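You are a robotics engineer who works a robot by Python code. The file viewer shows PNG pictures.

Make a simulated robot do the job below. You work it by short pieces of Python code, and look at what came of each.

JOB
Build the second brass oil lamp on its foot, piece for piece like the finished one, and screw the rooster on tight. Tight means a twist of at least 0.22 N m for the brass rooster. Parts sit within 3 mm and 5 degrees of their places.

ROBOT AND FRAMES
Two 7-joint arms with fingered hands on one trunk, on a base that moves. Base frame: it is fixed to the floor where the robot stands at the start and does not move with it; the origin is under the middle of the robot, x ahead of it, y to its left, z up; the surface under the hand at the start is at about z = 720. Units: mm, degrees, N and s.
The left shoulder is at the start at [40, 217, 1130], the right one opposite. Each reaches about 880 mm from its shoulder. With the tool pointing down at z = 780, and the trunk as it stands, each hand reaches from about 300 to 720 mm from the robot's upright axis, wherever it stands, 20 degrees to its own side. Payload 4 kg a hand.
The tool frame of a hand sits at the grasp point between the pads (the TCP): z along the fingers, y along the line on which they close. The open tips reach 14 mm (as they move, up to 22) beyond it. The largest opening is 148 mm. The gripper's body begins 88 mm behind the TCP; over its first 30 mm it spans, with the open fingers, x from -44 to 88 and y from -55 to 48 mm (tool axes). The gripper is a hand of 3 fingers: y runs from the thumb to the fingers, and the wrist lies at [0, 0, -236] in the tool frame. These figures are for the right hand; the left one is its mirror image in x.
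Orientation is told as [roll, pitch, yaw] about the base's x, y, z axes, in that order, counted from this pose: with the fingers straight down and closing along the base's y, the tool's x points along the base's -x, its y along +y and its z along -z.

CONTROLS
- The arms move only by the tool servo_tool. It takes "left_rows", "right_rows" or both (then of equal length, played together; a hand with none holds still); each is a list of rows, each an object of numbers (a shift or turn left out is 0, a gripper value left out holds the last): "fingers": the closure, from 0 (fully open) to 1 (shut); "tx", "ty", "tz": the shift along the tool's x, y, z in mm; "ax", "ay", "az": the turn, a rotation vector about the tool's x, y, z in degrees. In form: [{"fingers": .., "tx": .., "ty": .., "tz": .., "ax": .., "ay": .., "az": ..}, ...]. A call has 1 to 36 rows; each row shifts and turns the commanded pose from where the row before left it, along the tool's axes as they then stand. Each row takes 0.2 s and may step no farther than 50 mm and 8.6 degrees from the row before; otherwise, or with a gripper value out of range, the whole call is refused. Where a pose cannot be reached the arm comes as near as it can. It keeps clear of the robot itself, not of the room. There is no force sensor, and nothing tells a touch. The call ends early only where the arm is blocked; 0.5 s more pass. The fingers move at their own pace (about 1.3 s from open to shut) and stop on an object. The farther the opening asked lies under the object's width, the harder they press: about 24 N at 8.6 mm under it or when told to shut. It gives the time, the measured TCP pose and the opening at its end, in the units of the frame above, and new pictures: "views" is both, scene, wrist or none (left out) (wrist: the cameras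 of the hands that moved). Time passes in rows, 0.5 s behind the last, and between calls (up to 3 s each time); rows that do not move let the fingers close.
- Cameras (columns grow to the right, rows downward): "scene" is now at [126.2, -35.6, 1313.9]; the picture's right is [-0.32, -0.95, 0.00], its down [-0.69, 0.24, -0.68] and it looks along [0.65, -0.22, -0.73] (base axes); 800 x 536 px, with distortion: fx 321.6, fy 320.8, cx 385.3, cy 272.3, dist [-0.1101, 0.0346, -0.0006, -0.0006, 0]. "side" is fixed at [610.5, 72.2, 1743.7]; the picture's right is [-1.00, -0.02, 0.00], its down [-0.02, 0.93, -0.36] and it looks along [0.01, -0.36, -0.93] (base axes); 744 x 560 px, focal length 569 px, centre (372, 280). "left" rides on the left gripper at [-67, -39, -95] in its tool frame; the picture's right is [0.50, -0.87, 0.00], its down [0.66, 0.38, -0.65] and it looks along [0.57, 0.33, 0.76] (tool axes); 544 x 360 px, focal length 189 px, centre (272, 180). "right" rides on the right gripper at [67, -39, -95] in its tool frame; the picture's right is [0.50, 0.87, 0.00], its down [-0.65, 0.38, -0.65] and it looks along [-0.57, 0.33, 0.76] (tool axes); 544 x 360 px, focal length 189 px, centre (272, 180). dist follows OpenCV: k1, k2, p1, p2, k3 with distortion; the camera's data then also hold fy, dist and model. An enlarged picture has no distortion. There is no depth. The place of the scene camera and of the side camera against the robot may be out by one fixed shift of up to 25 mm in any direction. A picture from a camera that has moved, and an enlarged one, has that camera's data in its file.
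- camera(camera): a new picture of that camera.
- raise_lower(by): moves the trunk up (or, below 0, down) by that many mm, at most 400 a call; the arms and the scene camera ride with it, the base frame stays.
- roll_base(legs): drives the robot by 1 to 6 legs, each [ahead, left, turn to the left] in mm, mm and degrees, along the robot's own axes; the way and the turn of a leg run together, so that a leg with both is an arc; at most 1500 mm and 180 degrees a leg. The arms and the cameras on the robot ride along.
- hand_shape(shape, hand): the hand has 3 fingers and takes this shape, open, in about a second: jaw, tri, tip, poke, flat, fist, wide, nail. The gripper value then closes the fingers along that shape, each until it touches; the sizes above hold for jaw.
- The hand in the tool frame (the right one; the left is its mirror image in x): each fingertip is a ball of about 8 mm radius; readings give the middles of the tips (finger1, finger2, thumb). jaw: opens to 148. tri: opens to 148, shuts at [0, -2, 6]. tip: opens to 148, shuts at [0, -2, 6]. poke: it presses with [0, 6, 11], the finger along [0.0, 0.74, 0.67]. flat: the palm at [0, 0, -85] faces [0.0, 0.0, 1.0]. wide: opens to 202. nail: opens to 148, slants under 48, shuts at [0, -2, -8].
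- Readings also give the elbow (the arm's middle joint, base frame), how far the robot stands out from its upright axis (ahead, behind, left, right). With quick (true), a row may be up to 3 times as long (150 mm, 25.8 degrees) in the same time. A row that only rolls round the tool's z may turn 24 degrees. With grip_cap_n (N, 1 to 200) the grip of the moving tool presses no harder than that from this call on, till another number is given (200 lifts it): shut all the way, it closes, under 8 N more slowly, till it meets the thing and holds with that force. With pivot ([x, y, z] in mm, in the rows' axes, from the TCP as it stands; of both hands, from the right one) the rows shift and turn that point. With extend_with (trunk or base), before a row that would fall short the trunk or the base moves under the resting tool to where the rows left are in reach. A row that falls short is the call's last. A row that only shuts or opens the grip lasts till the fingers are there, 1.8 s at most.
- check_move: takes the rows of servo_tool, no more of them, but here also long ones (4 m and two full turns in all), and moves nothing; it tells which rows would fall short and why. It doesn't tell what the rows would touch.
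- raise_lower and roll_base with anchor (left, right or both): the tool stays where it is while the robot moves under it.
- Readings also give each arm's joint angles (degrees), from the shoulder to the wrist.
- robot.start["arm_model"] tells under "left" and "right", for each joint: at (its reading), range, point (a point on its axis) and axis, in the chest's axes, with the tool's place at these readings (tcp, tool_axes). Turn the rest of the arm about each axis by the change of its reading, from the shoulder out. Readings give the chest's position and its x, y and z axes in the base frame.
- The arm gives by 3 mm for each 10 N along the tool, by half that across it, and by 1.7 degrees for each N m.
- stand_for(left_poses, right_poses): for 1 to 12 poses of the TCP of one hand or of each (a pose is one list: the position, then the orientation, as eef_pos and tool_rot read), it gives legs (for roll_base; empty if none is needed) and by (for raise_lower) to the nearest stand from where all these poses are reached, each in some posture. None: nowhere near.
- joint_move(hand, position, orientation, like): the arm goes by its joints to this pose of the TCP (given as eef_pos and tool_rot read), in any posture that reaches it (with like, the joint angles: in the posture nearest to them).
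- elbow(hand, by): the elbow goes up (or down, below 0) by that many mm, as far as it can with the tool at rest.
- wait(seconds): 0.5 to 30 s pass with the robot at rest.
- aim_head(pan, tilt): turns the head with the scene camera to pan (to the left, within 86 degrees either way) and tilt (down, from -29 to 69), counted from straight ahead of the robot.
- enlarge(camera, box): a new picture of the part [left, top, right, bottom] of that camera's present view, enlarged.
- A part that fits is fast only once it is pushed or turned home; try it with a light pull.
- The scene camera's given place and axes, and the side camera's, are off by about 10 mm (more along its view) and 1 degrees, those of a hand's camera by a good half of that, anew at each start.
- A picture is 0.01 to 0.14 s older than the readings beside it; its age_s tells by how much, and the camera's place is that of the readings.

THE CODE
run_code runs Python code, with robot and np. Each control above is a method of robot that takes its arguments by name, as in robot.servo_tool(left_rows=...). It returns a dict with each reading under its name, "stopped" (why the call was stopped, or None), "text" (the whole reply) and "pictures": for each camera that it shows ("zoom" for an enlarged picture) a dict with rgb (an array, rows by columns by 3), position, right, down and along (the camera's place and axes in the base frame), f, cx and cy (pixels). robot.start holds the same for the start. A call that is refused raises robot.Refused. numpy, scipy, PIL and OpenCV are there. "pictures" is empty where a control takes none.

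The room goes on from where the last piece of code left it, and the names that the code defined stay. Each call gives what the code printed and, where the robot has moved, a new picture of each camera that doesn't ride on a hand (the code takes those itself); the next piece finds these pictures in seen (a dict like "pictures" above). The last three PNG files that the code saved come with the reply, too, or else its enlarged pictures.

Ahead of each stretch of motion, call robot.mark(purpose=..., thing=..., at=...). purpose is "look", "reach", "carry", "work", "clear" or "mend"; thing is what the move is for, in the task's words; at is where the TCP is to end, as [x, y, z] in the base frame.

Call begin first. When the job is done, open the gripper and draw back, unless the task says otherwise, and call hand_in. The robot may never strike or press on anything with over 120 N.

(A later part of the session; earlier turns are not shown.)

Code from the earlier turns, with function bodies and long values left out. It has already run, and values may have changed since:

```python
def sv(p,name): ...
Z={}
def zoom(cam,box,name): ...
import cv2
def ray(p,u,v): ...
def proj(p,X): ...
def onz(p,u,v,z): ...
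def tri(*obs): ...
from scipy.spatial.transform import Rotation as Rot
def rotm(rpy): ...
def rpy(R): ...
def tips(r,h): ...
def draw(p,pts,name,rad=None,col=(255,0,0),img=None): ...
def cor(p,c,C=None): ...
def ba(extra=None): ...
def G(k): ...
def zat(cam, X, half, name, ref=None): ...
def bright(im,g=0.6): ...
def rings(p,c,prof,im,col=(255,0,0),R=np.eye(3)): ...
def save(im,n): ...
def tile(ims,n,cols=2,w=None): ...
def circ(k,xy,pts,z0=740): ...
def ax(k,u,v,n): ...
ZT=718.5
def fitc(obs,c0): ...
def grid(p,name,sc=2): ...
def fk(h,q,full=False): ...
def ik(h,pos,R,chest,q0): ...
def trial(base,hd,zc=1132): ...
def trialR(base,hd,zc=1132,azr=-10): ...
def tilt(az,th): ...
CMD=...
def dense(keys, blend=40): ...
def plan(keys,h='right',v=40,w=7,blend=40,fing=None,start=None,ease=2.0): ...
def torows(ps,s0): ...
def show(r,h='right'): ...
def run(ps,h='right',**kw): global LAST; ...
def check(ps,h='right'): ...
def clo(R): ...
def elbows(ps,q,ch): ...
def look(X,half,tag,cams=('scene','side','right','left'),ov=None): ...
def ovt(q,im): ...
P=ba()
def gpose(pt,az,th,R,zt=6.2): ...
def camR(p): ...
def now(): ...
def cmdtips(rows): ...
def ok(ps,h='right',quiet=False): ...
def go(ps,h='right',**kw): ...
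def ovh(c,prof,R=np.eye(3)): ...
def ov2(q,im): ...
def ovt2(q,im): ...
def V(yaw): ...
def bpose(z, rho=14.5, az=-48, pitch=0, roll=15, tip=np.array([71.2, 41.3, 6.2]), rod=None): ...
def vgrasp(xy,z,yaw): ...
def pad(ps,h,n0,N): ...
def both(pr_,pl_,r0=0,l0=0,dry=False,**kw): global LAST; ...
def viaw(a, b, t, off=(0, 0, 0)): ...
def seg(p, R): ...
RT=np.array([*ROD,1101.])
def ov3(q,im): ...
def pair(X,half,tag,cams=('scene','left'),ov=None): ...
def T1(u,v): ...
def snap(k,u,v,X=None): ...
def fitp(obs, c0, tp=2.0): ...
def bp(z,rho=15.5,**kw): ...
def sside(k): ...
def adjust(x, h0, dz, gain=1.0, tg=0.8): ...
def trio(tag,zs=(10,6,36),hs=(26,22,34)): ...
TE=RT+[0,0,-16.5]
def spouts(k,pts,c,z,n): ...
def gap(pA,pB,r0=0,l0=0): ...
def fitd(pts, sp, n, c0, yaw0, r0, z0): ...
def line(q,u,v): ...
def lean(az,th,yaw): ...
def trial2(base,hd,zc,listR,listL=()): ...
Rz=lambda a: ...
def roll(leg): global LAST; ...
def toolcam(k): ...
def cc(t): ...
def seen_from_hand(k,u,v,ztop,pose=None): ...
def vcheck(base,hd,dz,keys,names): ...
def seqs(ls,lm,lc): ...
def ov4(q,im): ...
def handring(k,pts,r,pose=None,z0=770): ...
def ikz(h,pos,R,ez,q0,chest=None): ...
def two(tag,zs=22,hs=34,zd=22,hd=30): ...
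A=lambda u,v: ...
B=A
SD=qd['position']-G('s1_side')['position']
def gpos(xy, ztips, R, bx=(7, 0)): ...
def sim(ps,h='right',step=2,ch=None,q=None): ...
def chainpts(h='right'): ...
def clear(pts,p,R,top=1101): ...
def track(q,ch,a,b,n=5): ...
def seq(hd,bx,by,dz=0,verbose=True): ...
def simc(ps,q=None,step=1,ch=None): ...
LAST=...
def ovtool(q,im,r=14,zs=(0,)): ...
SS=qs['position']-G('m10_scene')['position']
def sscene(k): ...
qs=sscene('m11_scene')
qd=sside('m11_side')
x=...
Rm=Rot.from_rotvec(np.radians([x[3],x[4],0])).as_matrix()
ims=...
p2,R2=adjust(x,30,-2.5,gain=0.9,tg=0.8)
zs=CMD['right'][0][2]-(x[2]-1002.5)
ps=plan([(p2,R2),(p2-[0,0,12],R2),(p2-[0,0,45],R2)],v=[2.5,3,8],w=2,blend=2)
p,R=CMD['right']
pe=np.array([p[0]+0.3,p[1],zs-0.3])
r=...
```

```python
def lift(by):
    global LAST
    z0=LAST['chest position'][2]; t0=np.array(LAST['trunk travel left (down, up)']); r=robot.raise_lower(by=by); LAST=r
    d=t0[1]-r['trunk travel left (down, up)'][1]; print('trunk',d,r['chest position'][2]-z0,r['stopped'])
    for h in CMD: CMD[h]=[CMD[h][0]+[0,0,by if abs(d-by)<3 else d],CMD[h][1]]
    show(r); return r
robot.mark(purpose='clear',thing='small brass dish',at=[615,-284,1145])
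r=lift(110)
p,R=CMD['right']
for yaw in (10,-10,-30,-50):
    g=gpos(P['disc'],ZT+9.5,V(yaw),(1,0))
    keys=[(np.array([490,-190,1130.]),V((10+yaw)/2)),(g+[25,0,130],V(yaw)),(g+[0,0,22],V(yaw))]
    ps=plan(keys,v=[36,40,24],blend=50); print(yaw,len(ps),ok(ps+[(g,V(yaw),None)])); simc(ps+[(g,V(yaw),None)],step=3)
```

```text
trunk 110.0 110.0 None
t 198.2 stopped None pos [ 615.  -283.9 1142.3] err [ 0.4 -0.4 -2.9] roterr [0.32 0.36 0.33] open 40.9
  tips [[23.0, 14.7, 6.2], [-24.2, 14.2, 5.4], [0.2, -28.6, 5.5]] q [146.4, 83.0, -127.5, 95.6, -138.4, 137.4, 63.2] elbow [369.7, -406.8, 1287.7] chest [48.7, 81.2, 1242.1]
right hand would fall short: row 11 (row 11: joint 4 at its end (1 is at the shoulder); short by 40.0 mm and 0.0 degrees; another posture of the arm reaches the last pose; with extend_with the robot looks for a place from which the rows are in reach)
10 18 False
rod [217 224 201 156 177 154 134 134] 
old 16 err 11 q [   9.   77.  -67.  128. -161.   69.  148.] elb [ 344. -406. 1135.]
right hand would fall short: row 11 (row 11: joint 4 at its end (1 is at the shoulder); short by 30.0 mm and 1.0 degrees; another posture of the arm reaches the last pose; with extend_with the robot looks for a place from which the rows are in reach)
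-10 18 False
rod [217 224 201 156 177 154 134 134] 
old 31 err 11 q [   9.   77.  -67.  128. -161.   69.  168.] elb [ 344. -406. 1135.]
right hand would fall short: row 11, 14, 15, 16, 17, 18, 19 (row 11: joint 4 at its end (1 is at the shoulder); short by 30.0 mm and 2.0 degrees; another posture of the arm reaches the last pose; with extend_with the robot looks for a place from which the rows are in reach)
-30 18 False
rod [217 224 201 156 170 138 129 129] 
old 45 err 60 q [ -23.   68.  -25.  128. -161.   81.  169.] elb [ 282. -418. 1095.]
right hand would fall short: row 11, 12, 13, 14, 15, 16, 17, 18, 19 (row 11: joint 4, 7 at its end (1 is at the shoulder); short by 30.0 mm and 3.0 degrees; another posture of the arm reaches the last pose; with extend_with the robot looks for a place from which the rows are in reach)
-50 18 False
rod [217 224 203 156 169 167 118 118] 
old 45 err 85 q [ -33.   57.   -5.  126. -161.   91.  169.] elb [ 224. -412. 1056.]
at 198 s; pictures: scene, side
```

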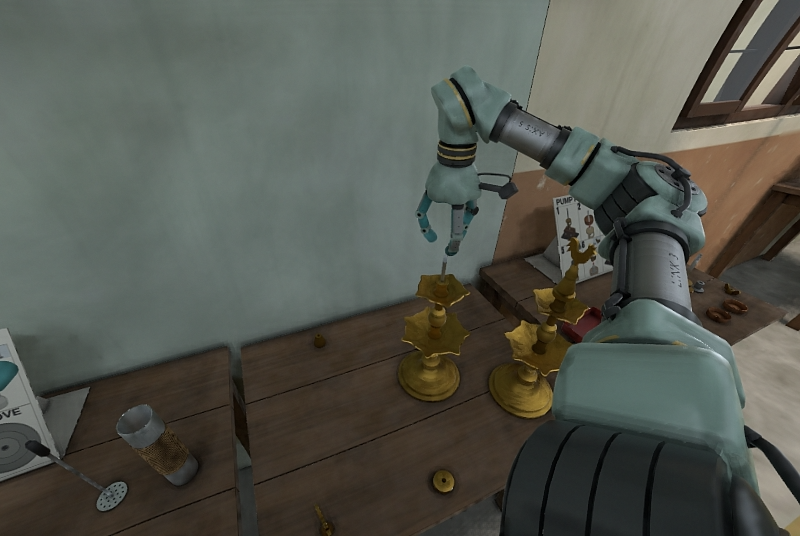

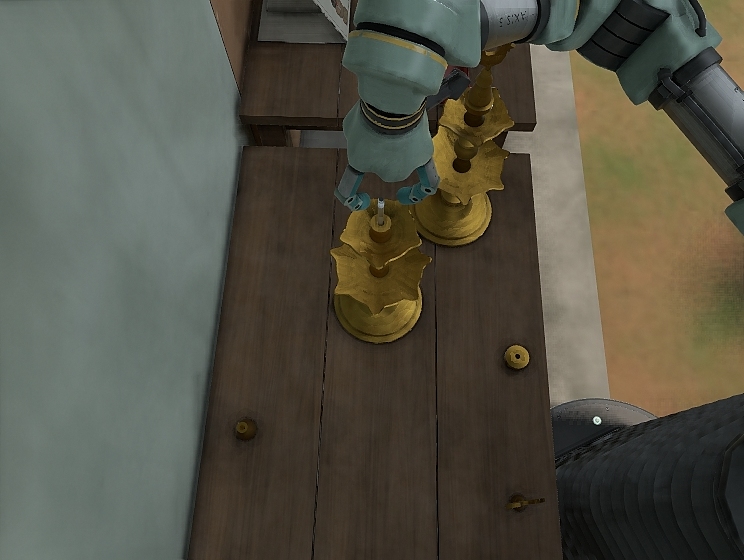

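```python
for yaw in (25,45):
  for wp in ([505,-110],[490,-70]):
    g=gpos(P['disc'],ZT+9.5,V(yaw),(1,0))
    keys=[(np.array([wp[0]+20,wp[1]-25,1115.]),V((10+yaw)/2)),(np.array([wp[0]-15,wp[1],880.]),V(yaw)),(g+[12,6,48],V(yaw)),(g+[0,0,22],V(yaw))]
    ps=plan(keys,v=[36,40,32,16],blend=60); print(yaw,wp,len(ps),ok(ps+[(g,V(yaw),None)])); simc(ps+[(g,V(yaw),None)],step=2)
```

```text
every row is in reach
25 [505, -110] 20 True
rod [217 214 216 192 153 123 120 137 151 147 134 134] 
old 12 err 5 q [   8.   77.  -66.  128. -161.   69.  133.] elb [ 343. -406. 1135.]
every row is in reach
25 [490, -70] 21 True
rod [217 216 220 210 173 133 107 117 145 150 145 134] 
old 13 err 5 q [   8.   77.  -66.  128. -161.   69.  133.] elb [ 343. -406. 1135.]
every row is in reach
45 [505, -110] 20 True
rod [217 214 216 192 153 123 120 137 151 147 134 134] 
old 12 err 5 q [   8.   77.  -66.  128. -161.   69.  113.] elb [ 343. -406. 1135.]
every row is in reach
45 [490, -70] 21 True
rod [217 216 221 211 174 134 108 117 144 150 146 134] 
old 13 err 5 q [   8.   77.  -66.  128. -161.   69.  113.] elb [ 343. -406. 1135.]
at 198 s; pictures: scene, side
```

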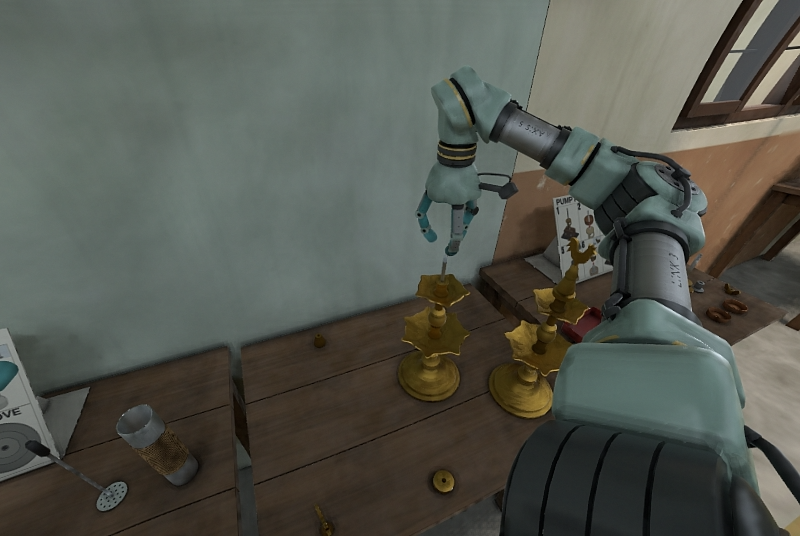

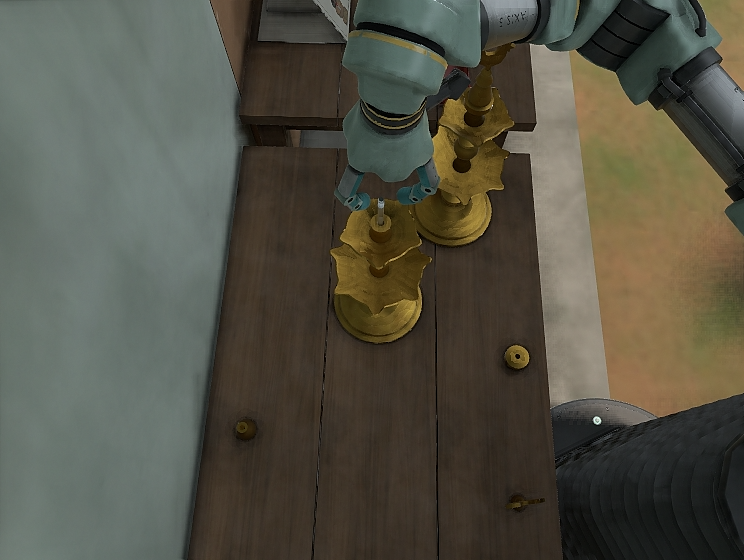

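```python
yaw=35; wp=[505,-110]; RL=V(yaw); gp=gpos(P['disc'],ZT+9.5,RL,(1,0))+RL@[0,-1,0]
keys=[(np.array([wp[0]+20,wp[1]-25,1115.]),V((10+yaw)/2)),(np.array([wp[0]-15,wp[1],880.]),RL),(gp+[12,6,48],RL),(gp+[0,0,22],RL)]
ps=plan(keys,v=[34,38,30,14],blend=60,fing=([0,1,2,4],[clo(28),clo(28),clo(34),clo(34)]))
robot.mark(purpose='reach',thing='brass disc',at=[float(v) for v in gp.round(0)])
r=go(ps,views='none'); print(clear(chainpts(),*CMD['right']))
Q=look(P['disc']+[0,0,5],42,'d0',cams=('scene','right'))
```

```text
t 203.2 stopped None pos [ 363.2 -178.9  758.9] err [-3.5  0.4 -0.2] roterr [0.57 0.4  0.5 ] open 52.5
  tips [[28.6, 17.3, 6.4], [-29.9, 17.3, 5.5], [-0.5, -33.8, 6.1]] q [58.5, 79.1, -122.7, 133.0, -163.9, 63.0, 137.9] elbow [384.7, -389.8, 1176.8] chest [47.2, 80.5, 1242.1]
[150, 15]
at 203 s; pictures: scene, side, t1.png
```

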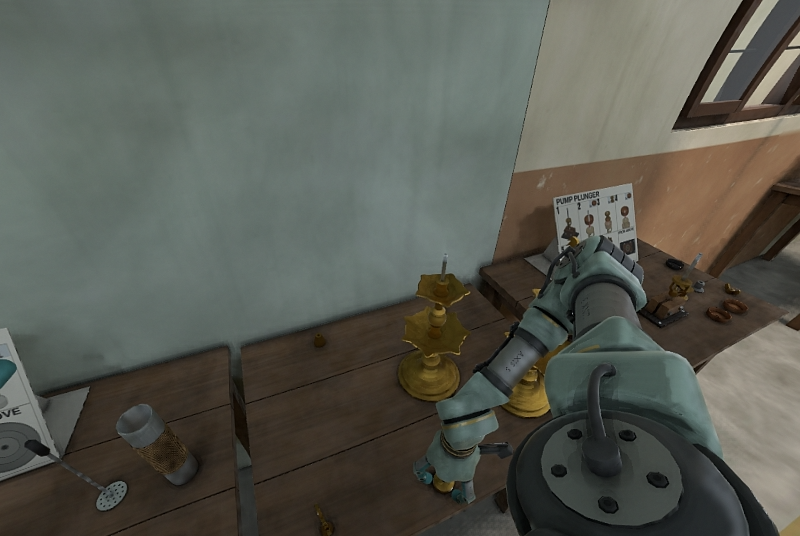

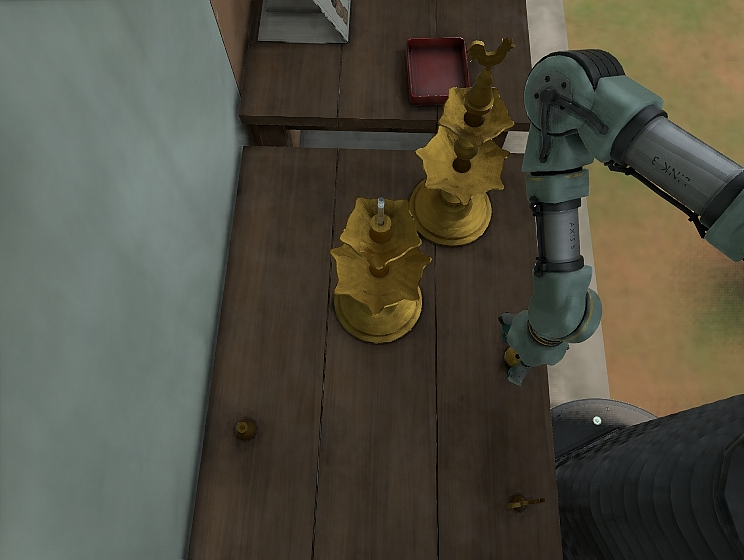

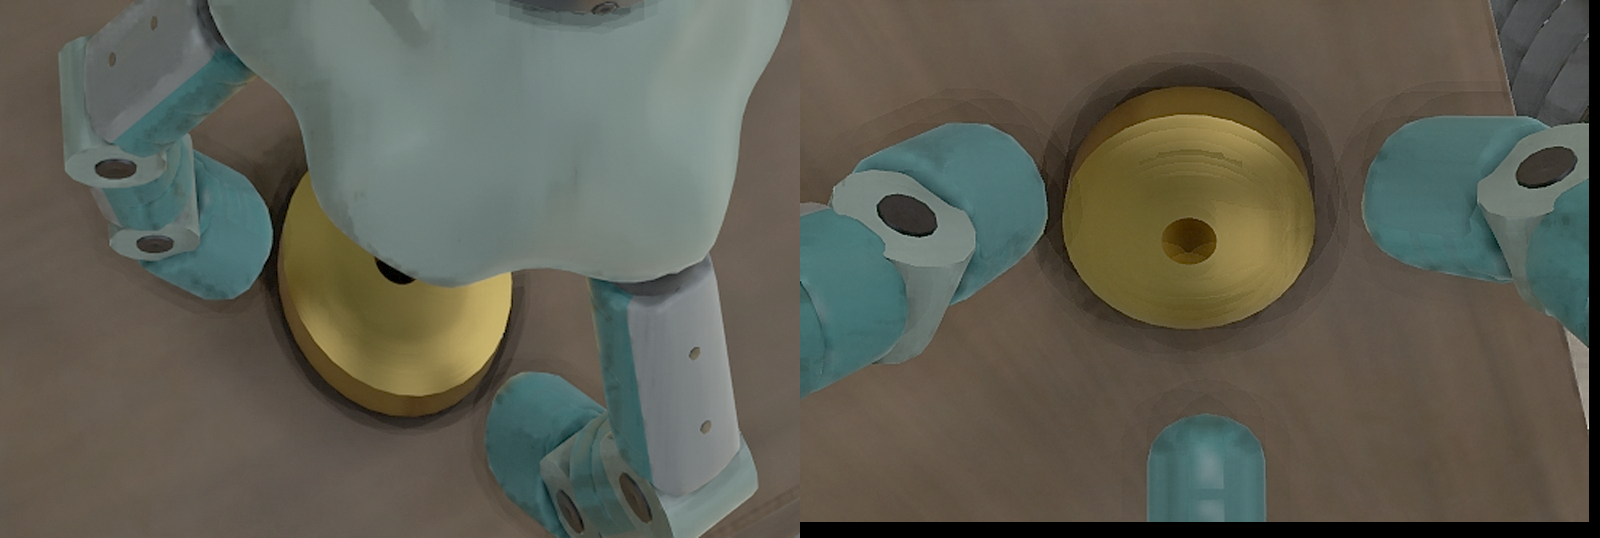

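```python
print(handring('d0_right',[T1(1063.5,225),T1(1314.5,228),T1(1189,114),T1(1188,329)],21,z0=733))
for z in (734.5,736,737.5): print(seen_from_hand('d0_right',*T1(1189,241),z).round(1))
tp=tips(LAST,'right'); print('meas tips',tp.round(1), tp.mean(0).round(1), 'disc',P['disc'].round(1))
print('cmd axis',(CMD['right'][0]+RL@[0,0,6]).round(1),gp)
```

```text
(array([ 370.8, -176.7,  728. ]), array([-0.1 , -0.1 ,  0.11,  0.1 ]))
[ 369.7 -178.9  734.5]
[ 369.3 -179.8  736. ]
[ 368.8 -180.7  737.5]
meas tips [[ 329.8 -181.4  752.7]
 [ 377.5 -147.4  753.6]
 [ 383.2 -206.1  752.4]] [ 363.5 -178.3  752.9] disc [ 365.7 -179.3  734.6]
cmd axis [ 366.7 -179.3  753.1] [ 366.69004946 -179.31670391  737.1       ]
at 203 s; pictures: none, as the robot has not moved
```

```python
gp=np.array([369.8,-178.6,734.6])
ps=plan([(gp+[0,0,12],RL),(gp,RL)],v=8,blend=5)
r=go(ps,views='none'); print(clear(chainpts(),*CMD['right']))
def ovl(key,prof):
    p,R=CMD['right']; tc=toolcam(key); im=bright(Z[key]['rgb'])
    for z,r_ in prof: im=rings(tc,R.T@np.array([0,0,z])+[0,0,6],[(0,r_)],im,R=R.T)
    save(cv2.resize(im,None,fx=2,fy=2,interpolation=cv2.INTER_CUBIC),'a.png')
Q=look(P['disc']+[0,0,-5],42,'d1',cams=('scene','right'))
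ovl('d1_right',[(16-9.5,4.5),(13-9.5,21),(3-9.5,21)])
```

```text
t 204.7 stopped None pos [ 366.7 -178.2  734.7] err [-3.1  0.4  0.1] roterr [0.35 0.37 0.4 ] open 52.7
  tips [[28.6, 17.3, 6.4], [-29.9, 17.3, 5.5], [-0.5, -33.8, 6.1]] q [48.9, 76.9, -114.1, 128.5, -163.7, 61.1, 137.4] elbow [384.5, -385.6, 1155.1] chest [48.1, 80.8, 1239.7]
[136, 18]
at 205 s; pictures: scene, side, t1.png, a.png
```

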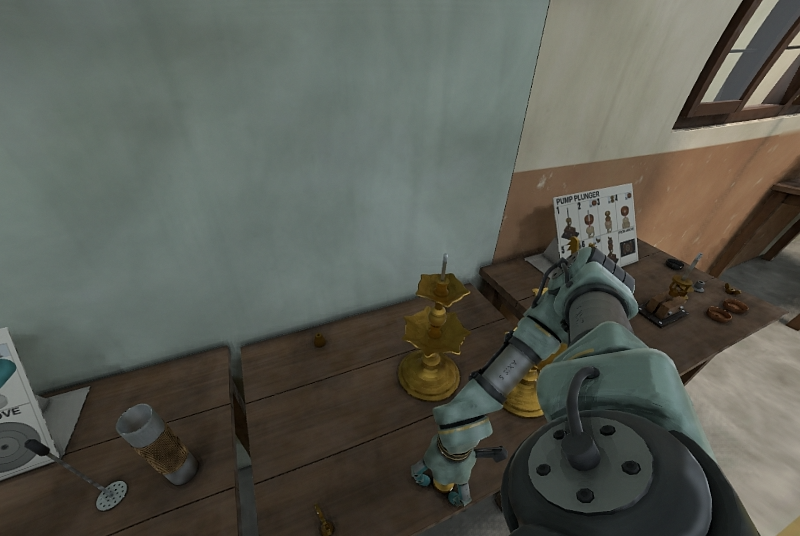

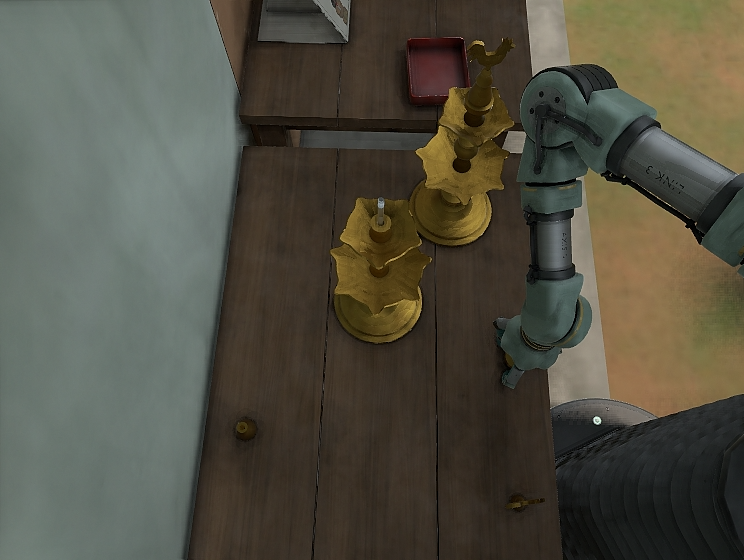

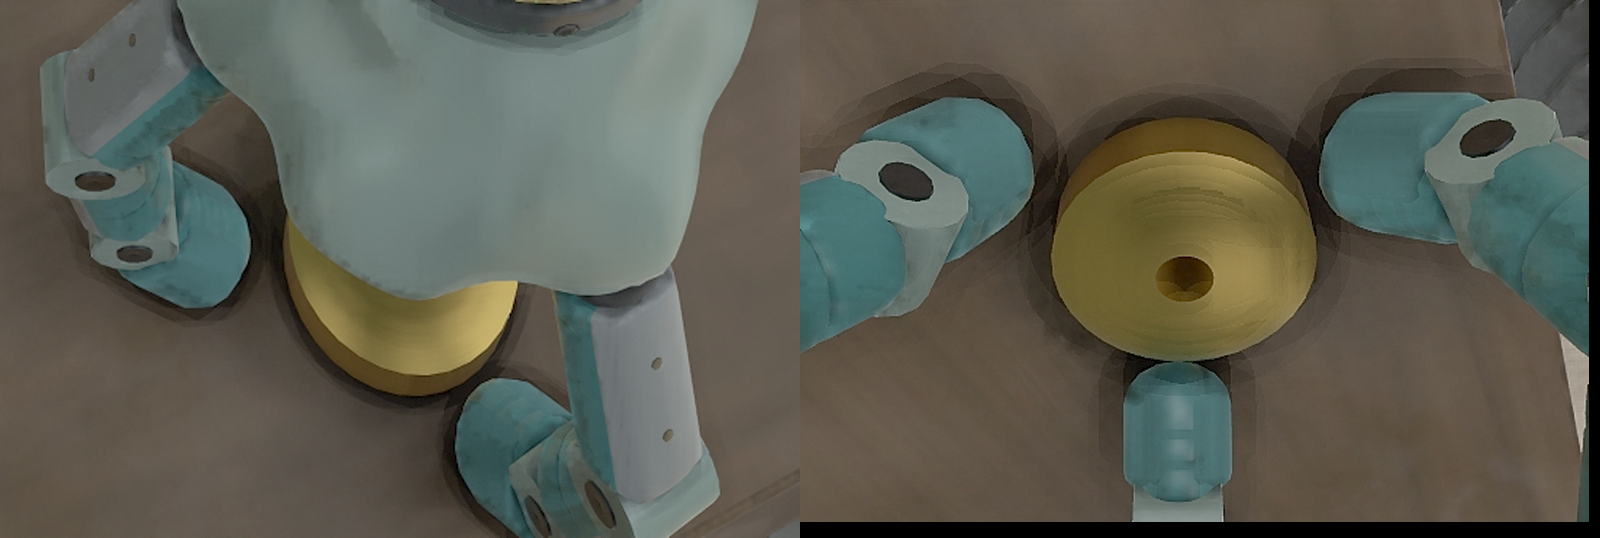

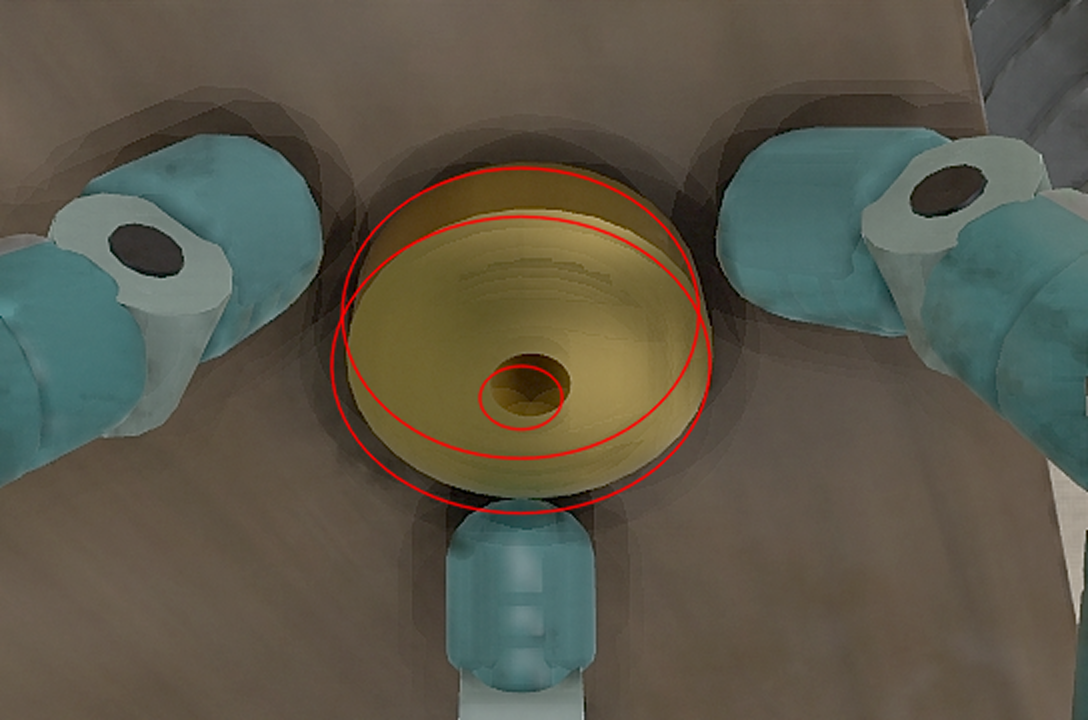

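```python
gp=gp+[-0.8,0.4,-1.6]
r=go([(gp,RL,None),(gp,RL,None),(gp,RL,clo(24.4)),(gp,RL,None),(gp,RL,None)],views='none')
T=np.array(r['right_fingertips']); print(np.linalg.norm(T[:,:2],axis=1).round(1))
Q=look(P['disc']+[0,0,-5],36,'d2',cams=('scene','right'))
```

```text
t 206.7 stopped None pos [ 367.6 -180.2  734.3] err [-1.4 -2.   1.3] roterr [0.05 0.28 0.5 ] open 40.1
  tips [[22.8, 13.5, 5.6], [-22.5, 11.7, 5.3], [-0.3, -24.8, 5.2]] q [40.4, 77.3, -104.7, 128.3, -164.0, 63.0, 134.8] elbow [376.1, -387.4, 1152.0] chest [48.3, 80.6, 1241.4]
[26.5 25.4 24.8]
at 207 s; pictures: scene, side, t1.png
```

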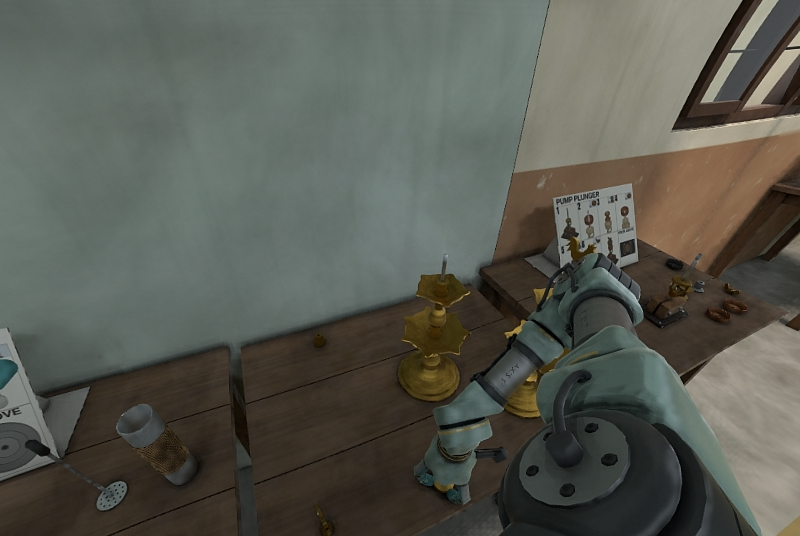

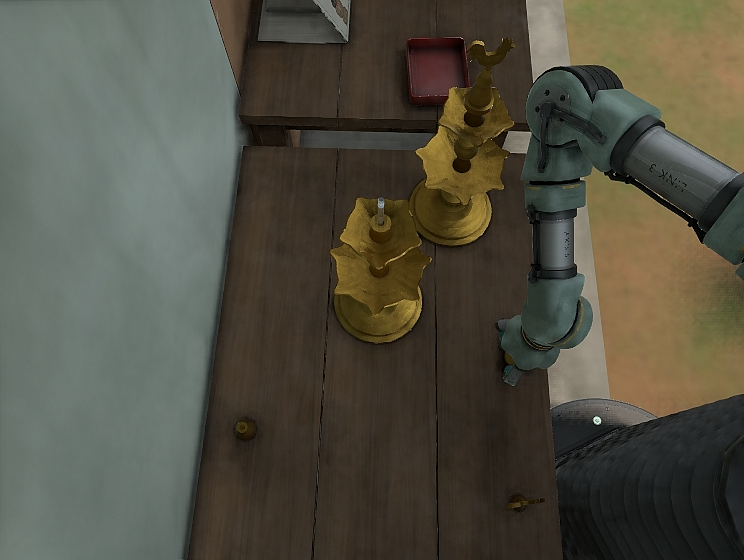

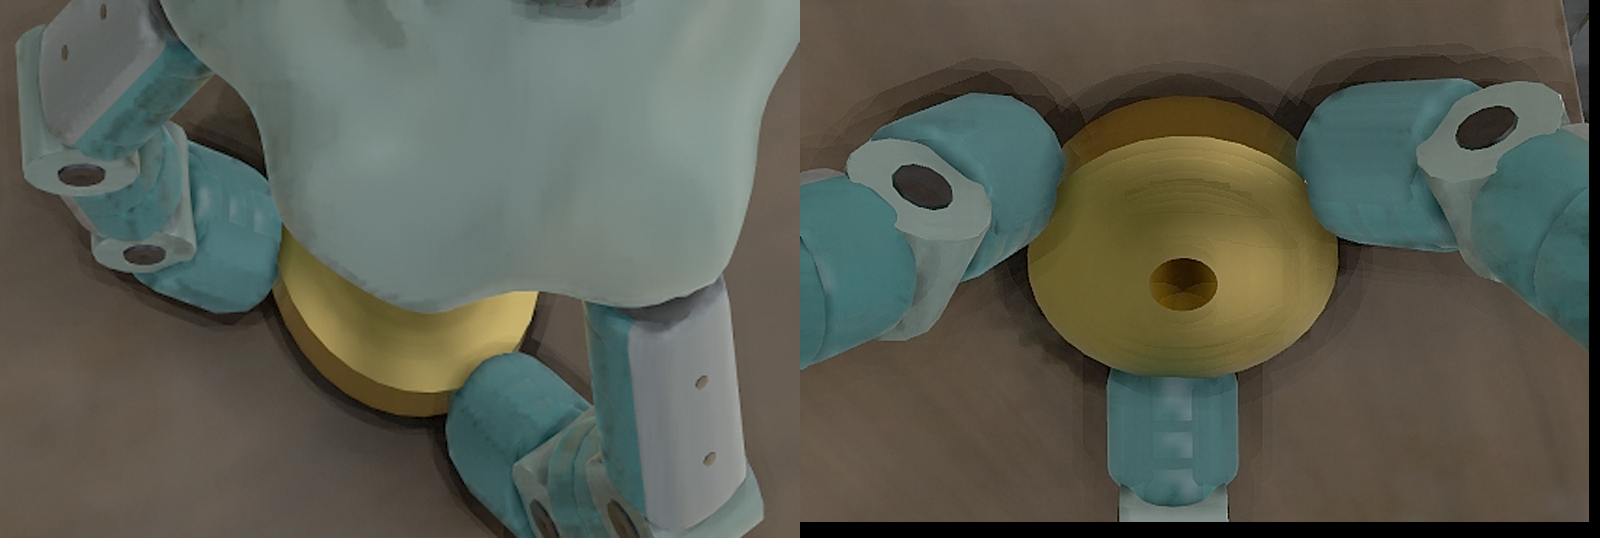

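```python
tgt=np.array([RT[0]+2.0,RT[1]+1.0,1133.]); Rs=V(12)
keys=[(gp+[4,2,30],RL),(gp+[30,16,60],RL),(np.array([490,-112,880.]),RL),(np.array([525,-140,1125.]),V(24)),(tgt+[-14,20,18],Rs),(tgt,Rs)]
ps=plan(keys,v=[10,22,34,38,32,13],blend=45); print(len(ps),ok(ps+[(tgt-[0,0,75],Rs,None)]))
robot.mark(purpose='carry',thing='brass disc',at=[float(v) for v in tgt.round(0)])
ps1=plan([(gp+[3,1.5,24],RL)],v=9)
r=go(ps1,views='none'); T=np.array(r['right_fingertips']); print(np.linalg.norm(T[:,:2],axis=1).round(1))
Q=look(gp+[0,0,18],36,'d3',cams=('scene','right'))
```

```text
every row is in reach
25 True
t 208.1 stopped None pos [ 370.1 -176.6  756.3] err [-1.9  0.1 -0.7] roterr [0.43 0.43 0.4 ] open 40.2
  tips [[22.8, 13.5, 5.6], [-22.5, 11.7, 5.3], [-0.3, -24.8, 5.2]] q [42.4, 79.7, -103.5, 131.8, -161.7, 65.4, 132.1] elbow [374.6, -392.9, 1162.0] chest [48.6, 80.5, 1241.4]
[26.5 25.4 24.8]
at 208 s; pictures: scene, side, t1.png
```

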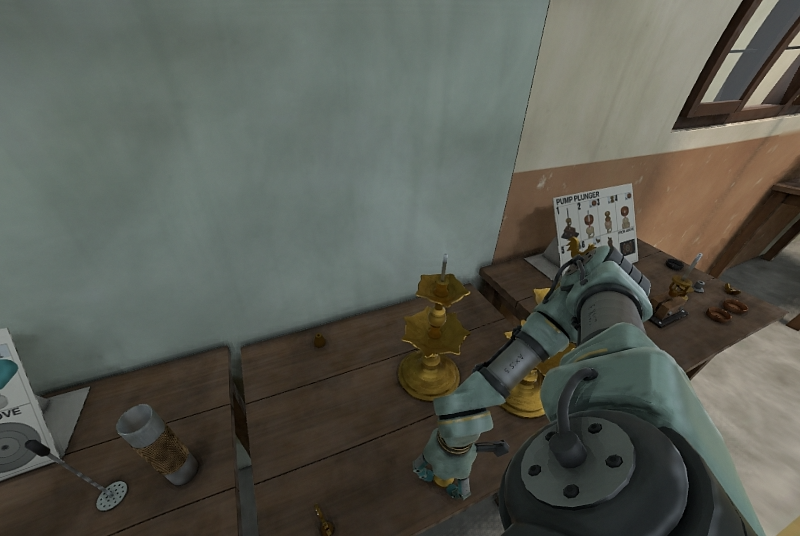

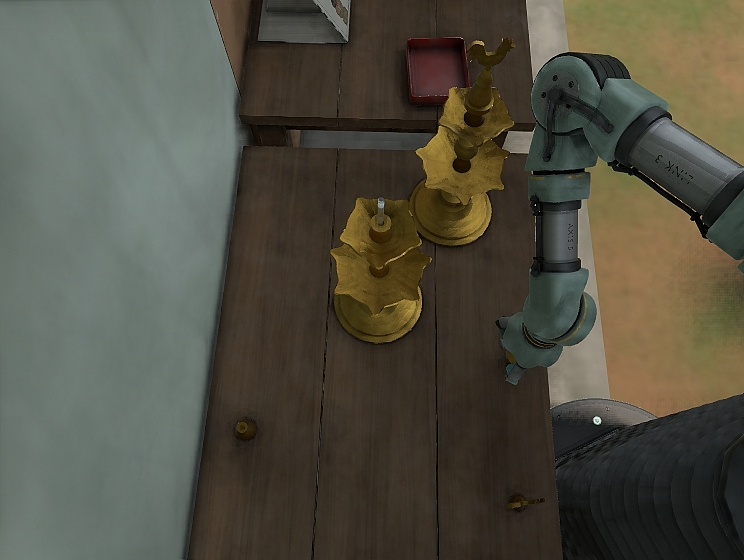

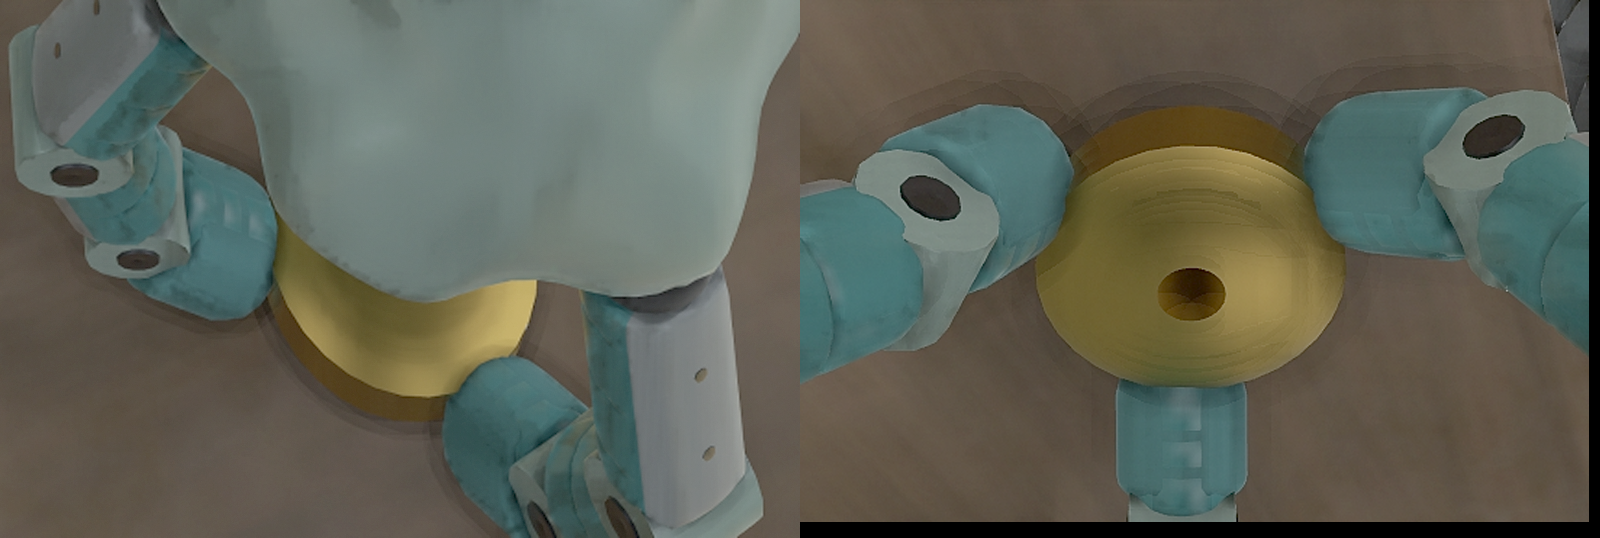

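```python
ps=plan(keys[1:],v=[22,34,38,32,13],blend=45)
r=go(ps,views='none'); print(clear(chainpts(),*CMD['right']))
two('d4',14,30,16,30)
```

```text
t 212.9 stopped None pos [ 617.8 -286.1 1130.1] err [ 2.2 -2.4 -2.9] roterr [0.55 0.32 0.1 ] open 40.3
  tips [[23.1, 12.9, 5.6], [-21.1, 11.3, 4.8], [-0.3, -24.8, 5.2]] q [104.9, 84.0, -82.5, 91.1, -146.5, 146.7, 51.2] elbow [379.5, -399.2, 1259.7] chest [48.4, 80.3, 1240.1]
[196, 43]
at 213 s; pictures: scene, side, a.png, b.png
```

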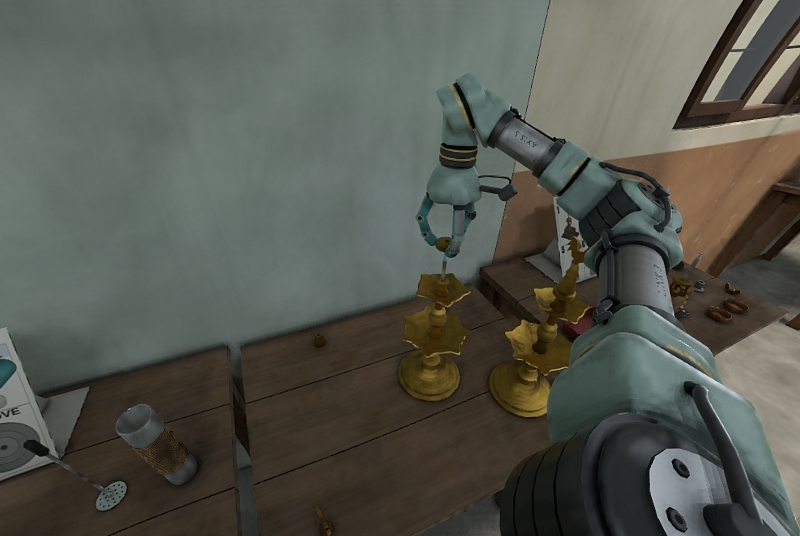

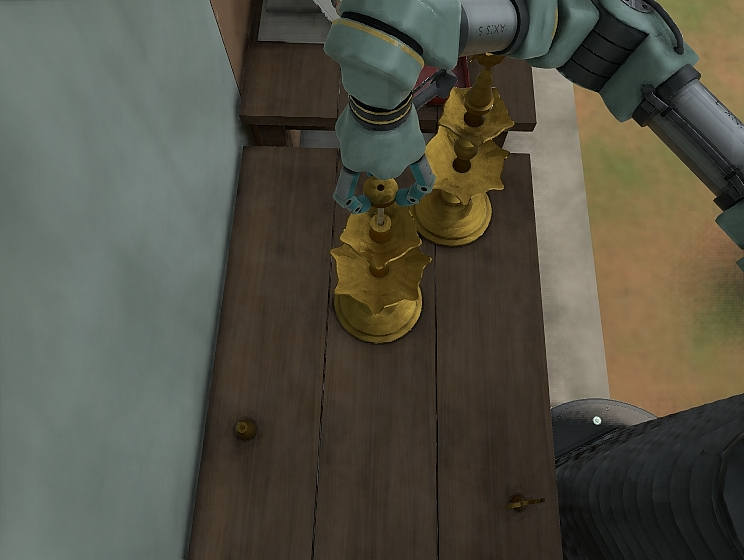

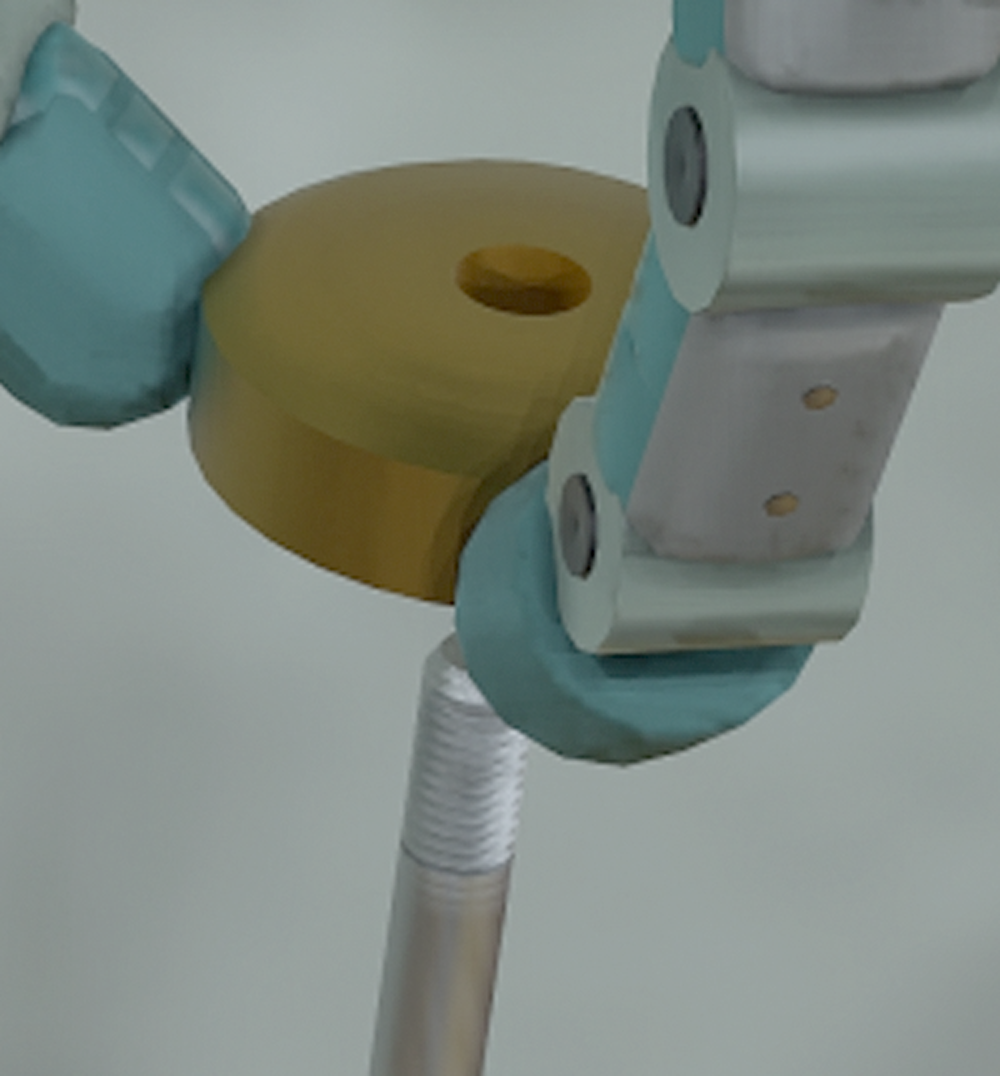

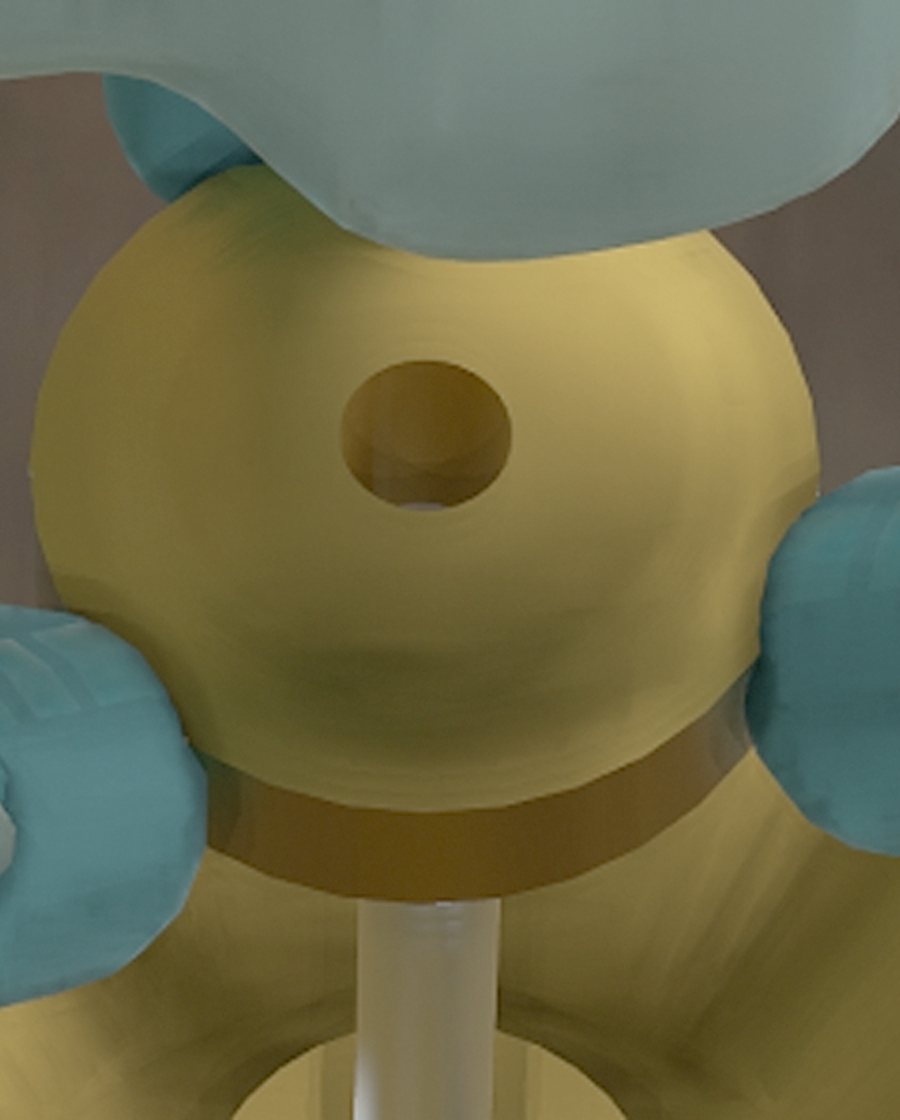

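```python
qs=snap('d4_scene',*A(457,852),TE if np.ndim(TE) else np.array([*RT[:2],TE])); qd=sside('d4_side')
SS=qs['position']-G('d4_scene')['position']; print(SS.round(1))
obs=[(qs,*A(524,279),16,0)]+[(qs,*A(*p),12.7,21) for p in [(205,300),(300,420),(460,476)]]+[(qs,*A(*p),3.3,21) for p in [(189,420),(300,560),(440,602)]]
obs+=[(qd,*B(427,435),16,0)]+[(qd,*B(*p),12.7,21) for p in [(31,470),(819,480),(430,811),(200,748),(680,728)]]+[(qd,*B(430,902),3.3,21)]
x=fitp(obs,RT+[0,0,12],tp=3)
Rm=Rot.from_rotvec(np.radians([x[3],x[4],0])).as_matrix()
ims=[rings(q,RT,[(0,3),(-16.5,4),(-30,4),(-62.5,14)],rings(q,x[:3],[(16,4.5),(12.7,21),(3.3,21),(0,5.5)],bright(q['rgb']),R=Rm),col=(0,0,255)) for q in (qs,qd)]
tile(ims,'t1.png')
```

```text
[-1.7  1.6 -3.4]
bottom - rod tip [ 1.02  0.24 13.05] tilt [ 1.04 -0.17] sd [0.22 0.19 0.15 0.6  0.78] res [ 2.5 -0.  -0.3  0.  -0.7 -0.3  2.6  0.6 -0.8  0.3 -1.  -0.4 -1.3 -1.4
 -1.8 -0.7  0.3 -0.1]
at 213 s; pictures: t1.png
```

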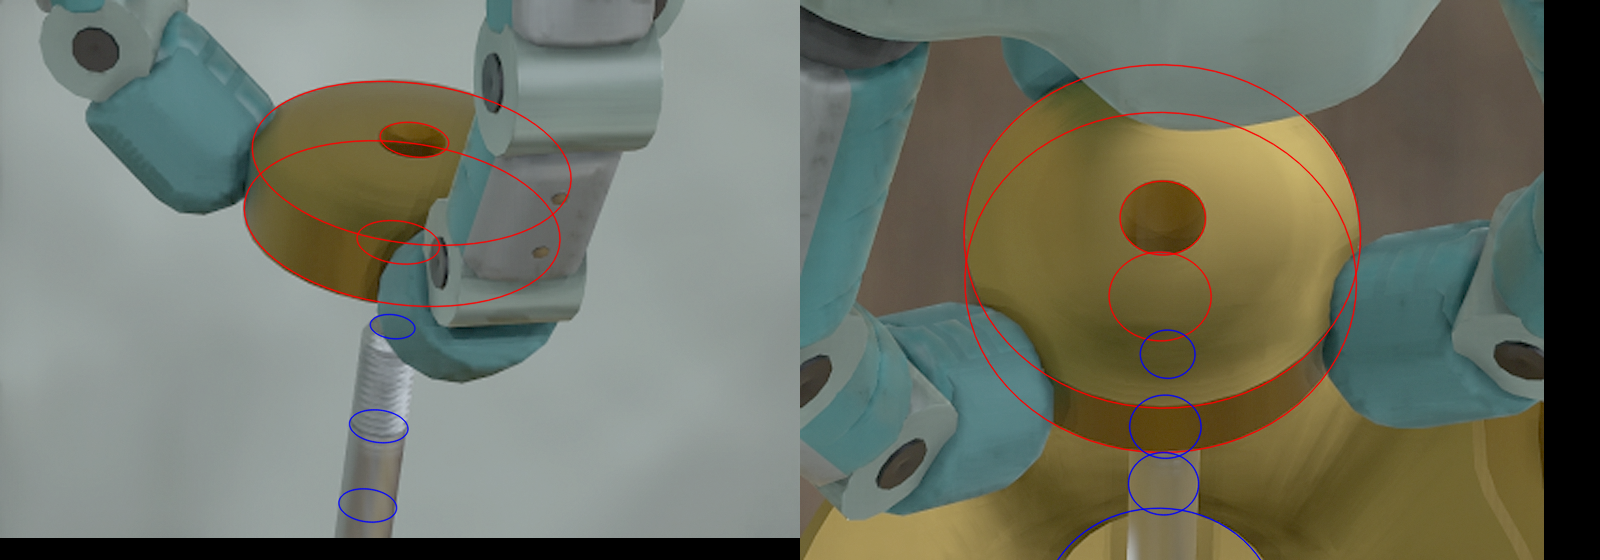

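```python
zs=CMD['right'][0][2]-(x[2]-1038.5)
p1,R1=adjust(x,16,-10,gain=1.0,tg=0.6)
r=go(plan([(p1,R1)],v=5,w=2),views='none')
two('d5',4,30,6,30)
```

```text
t 214.4 stopped None pos [ 614.8 -286.3 1121.2] err [ 0.2 -2.5 -1.8] roterr [0.62 0.41 0.1 ] open 40.3
  tips [[23.1, 12.9, 5.6], [-21.1, 11.3, 4.8], [-0.3, -24.8, 5.2]] q [103.1, 84.4, -82.2, 92.2, -144.8, 144.2, 53.7] elbow [379.9, -400.3, 1254.6] chest [48.4, 80.4, 1240.1]
at 214 s; pictures: scene, side, a.png, b.png
```

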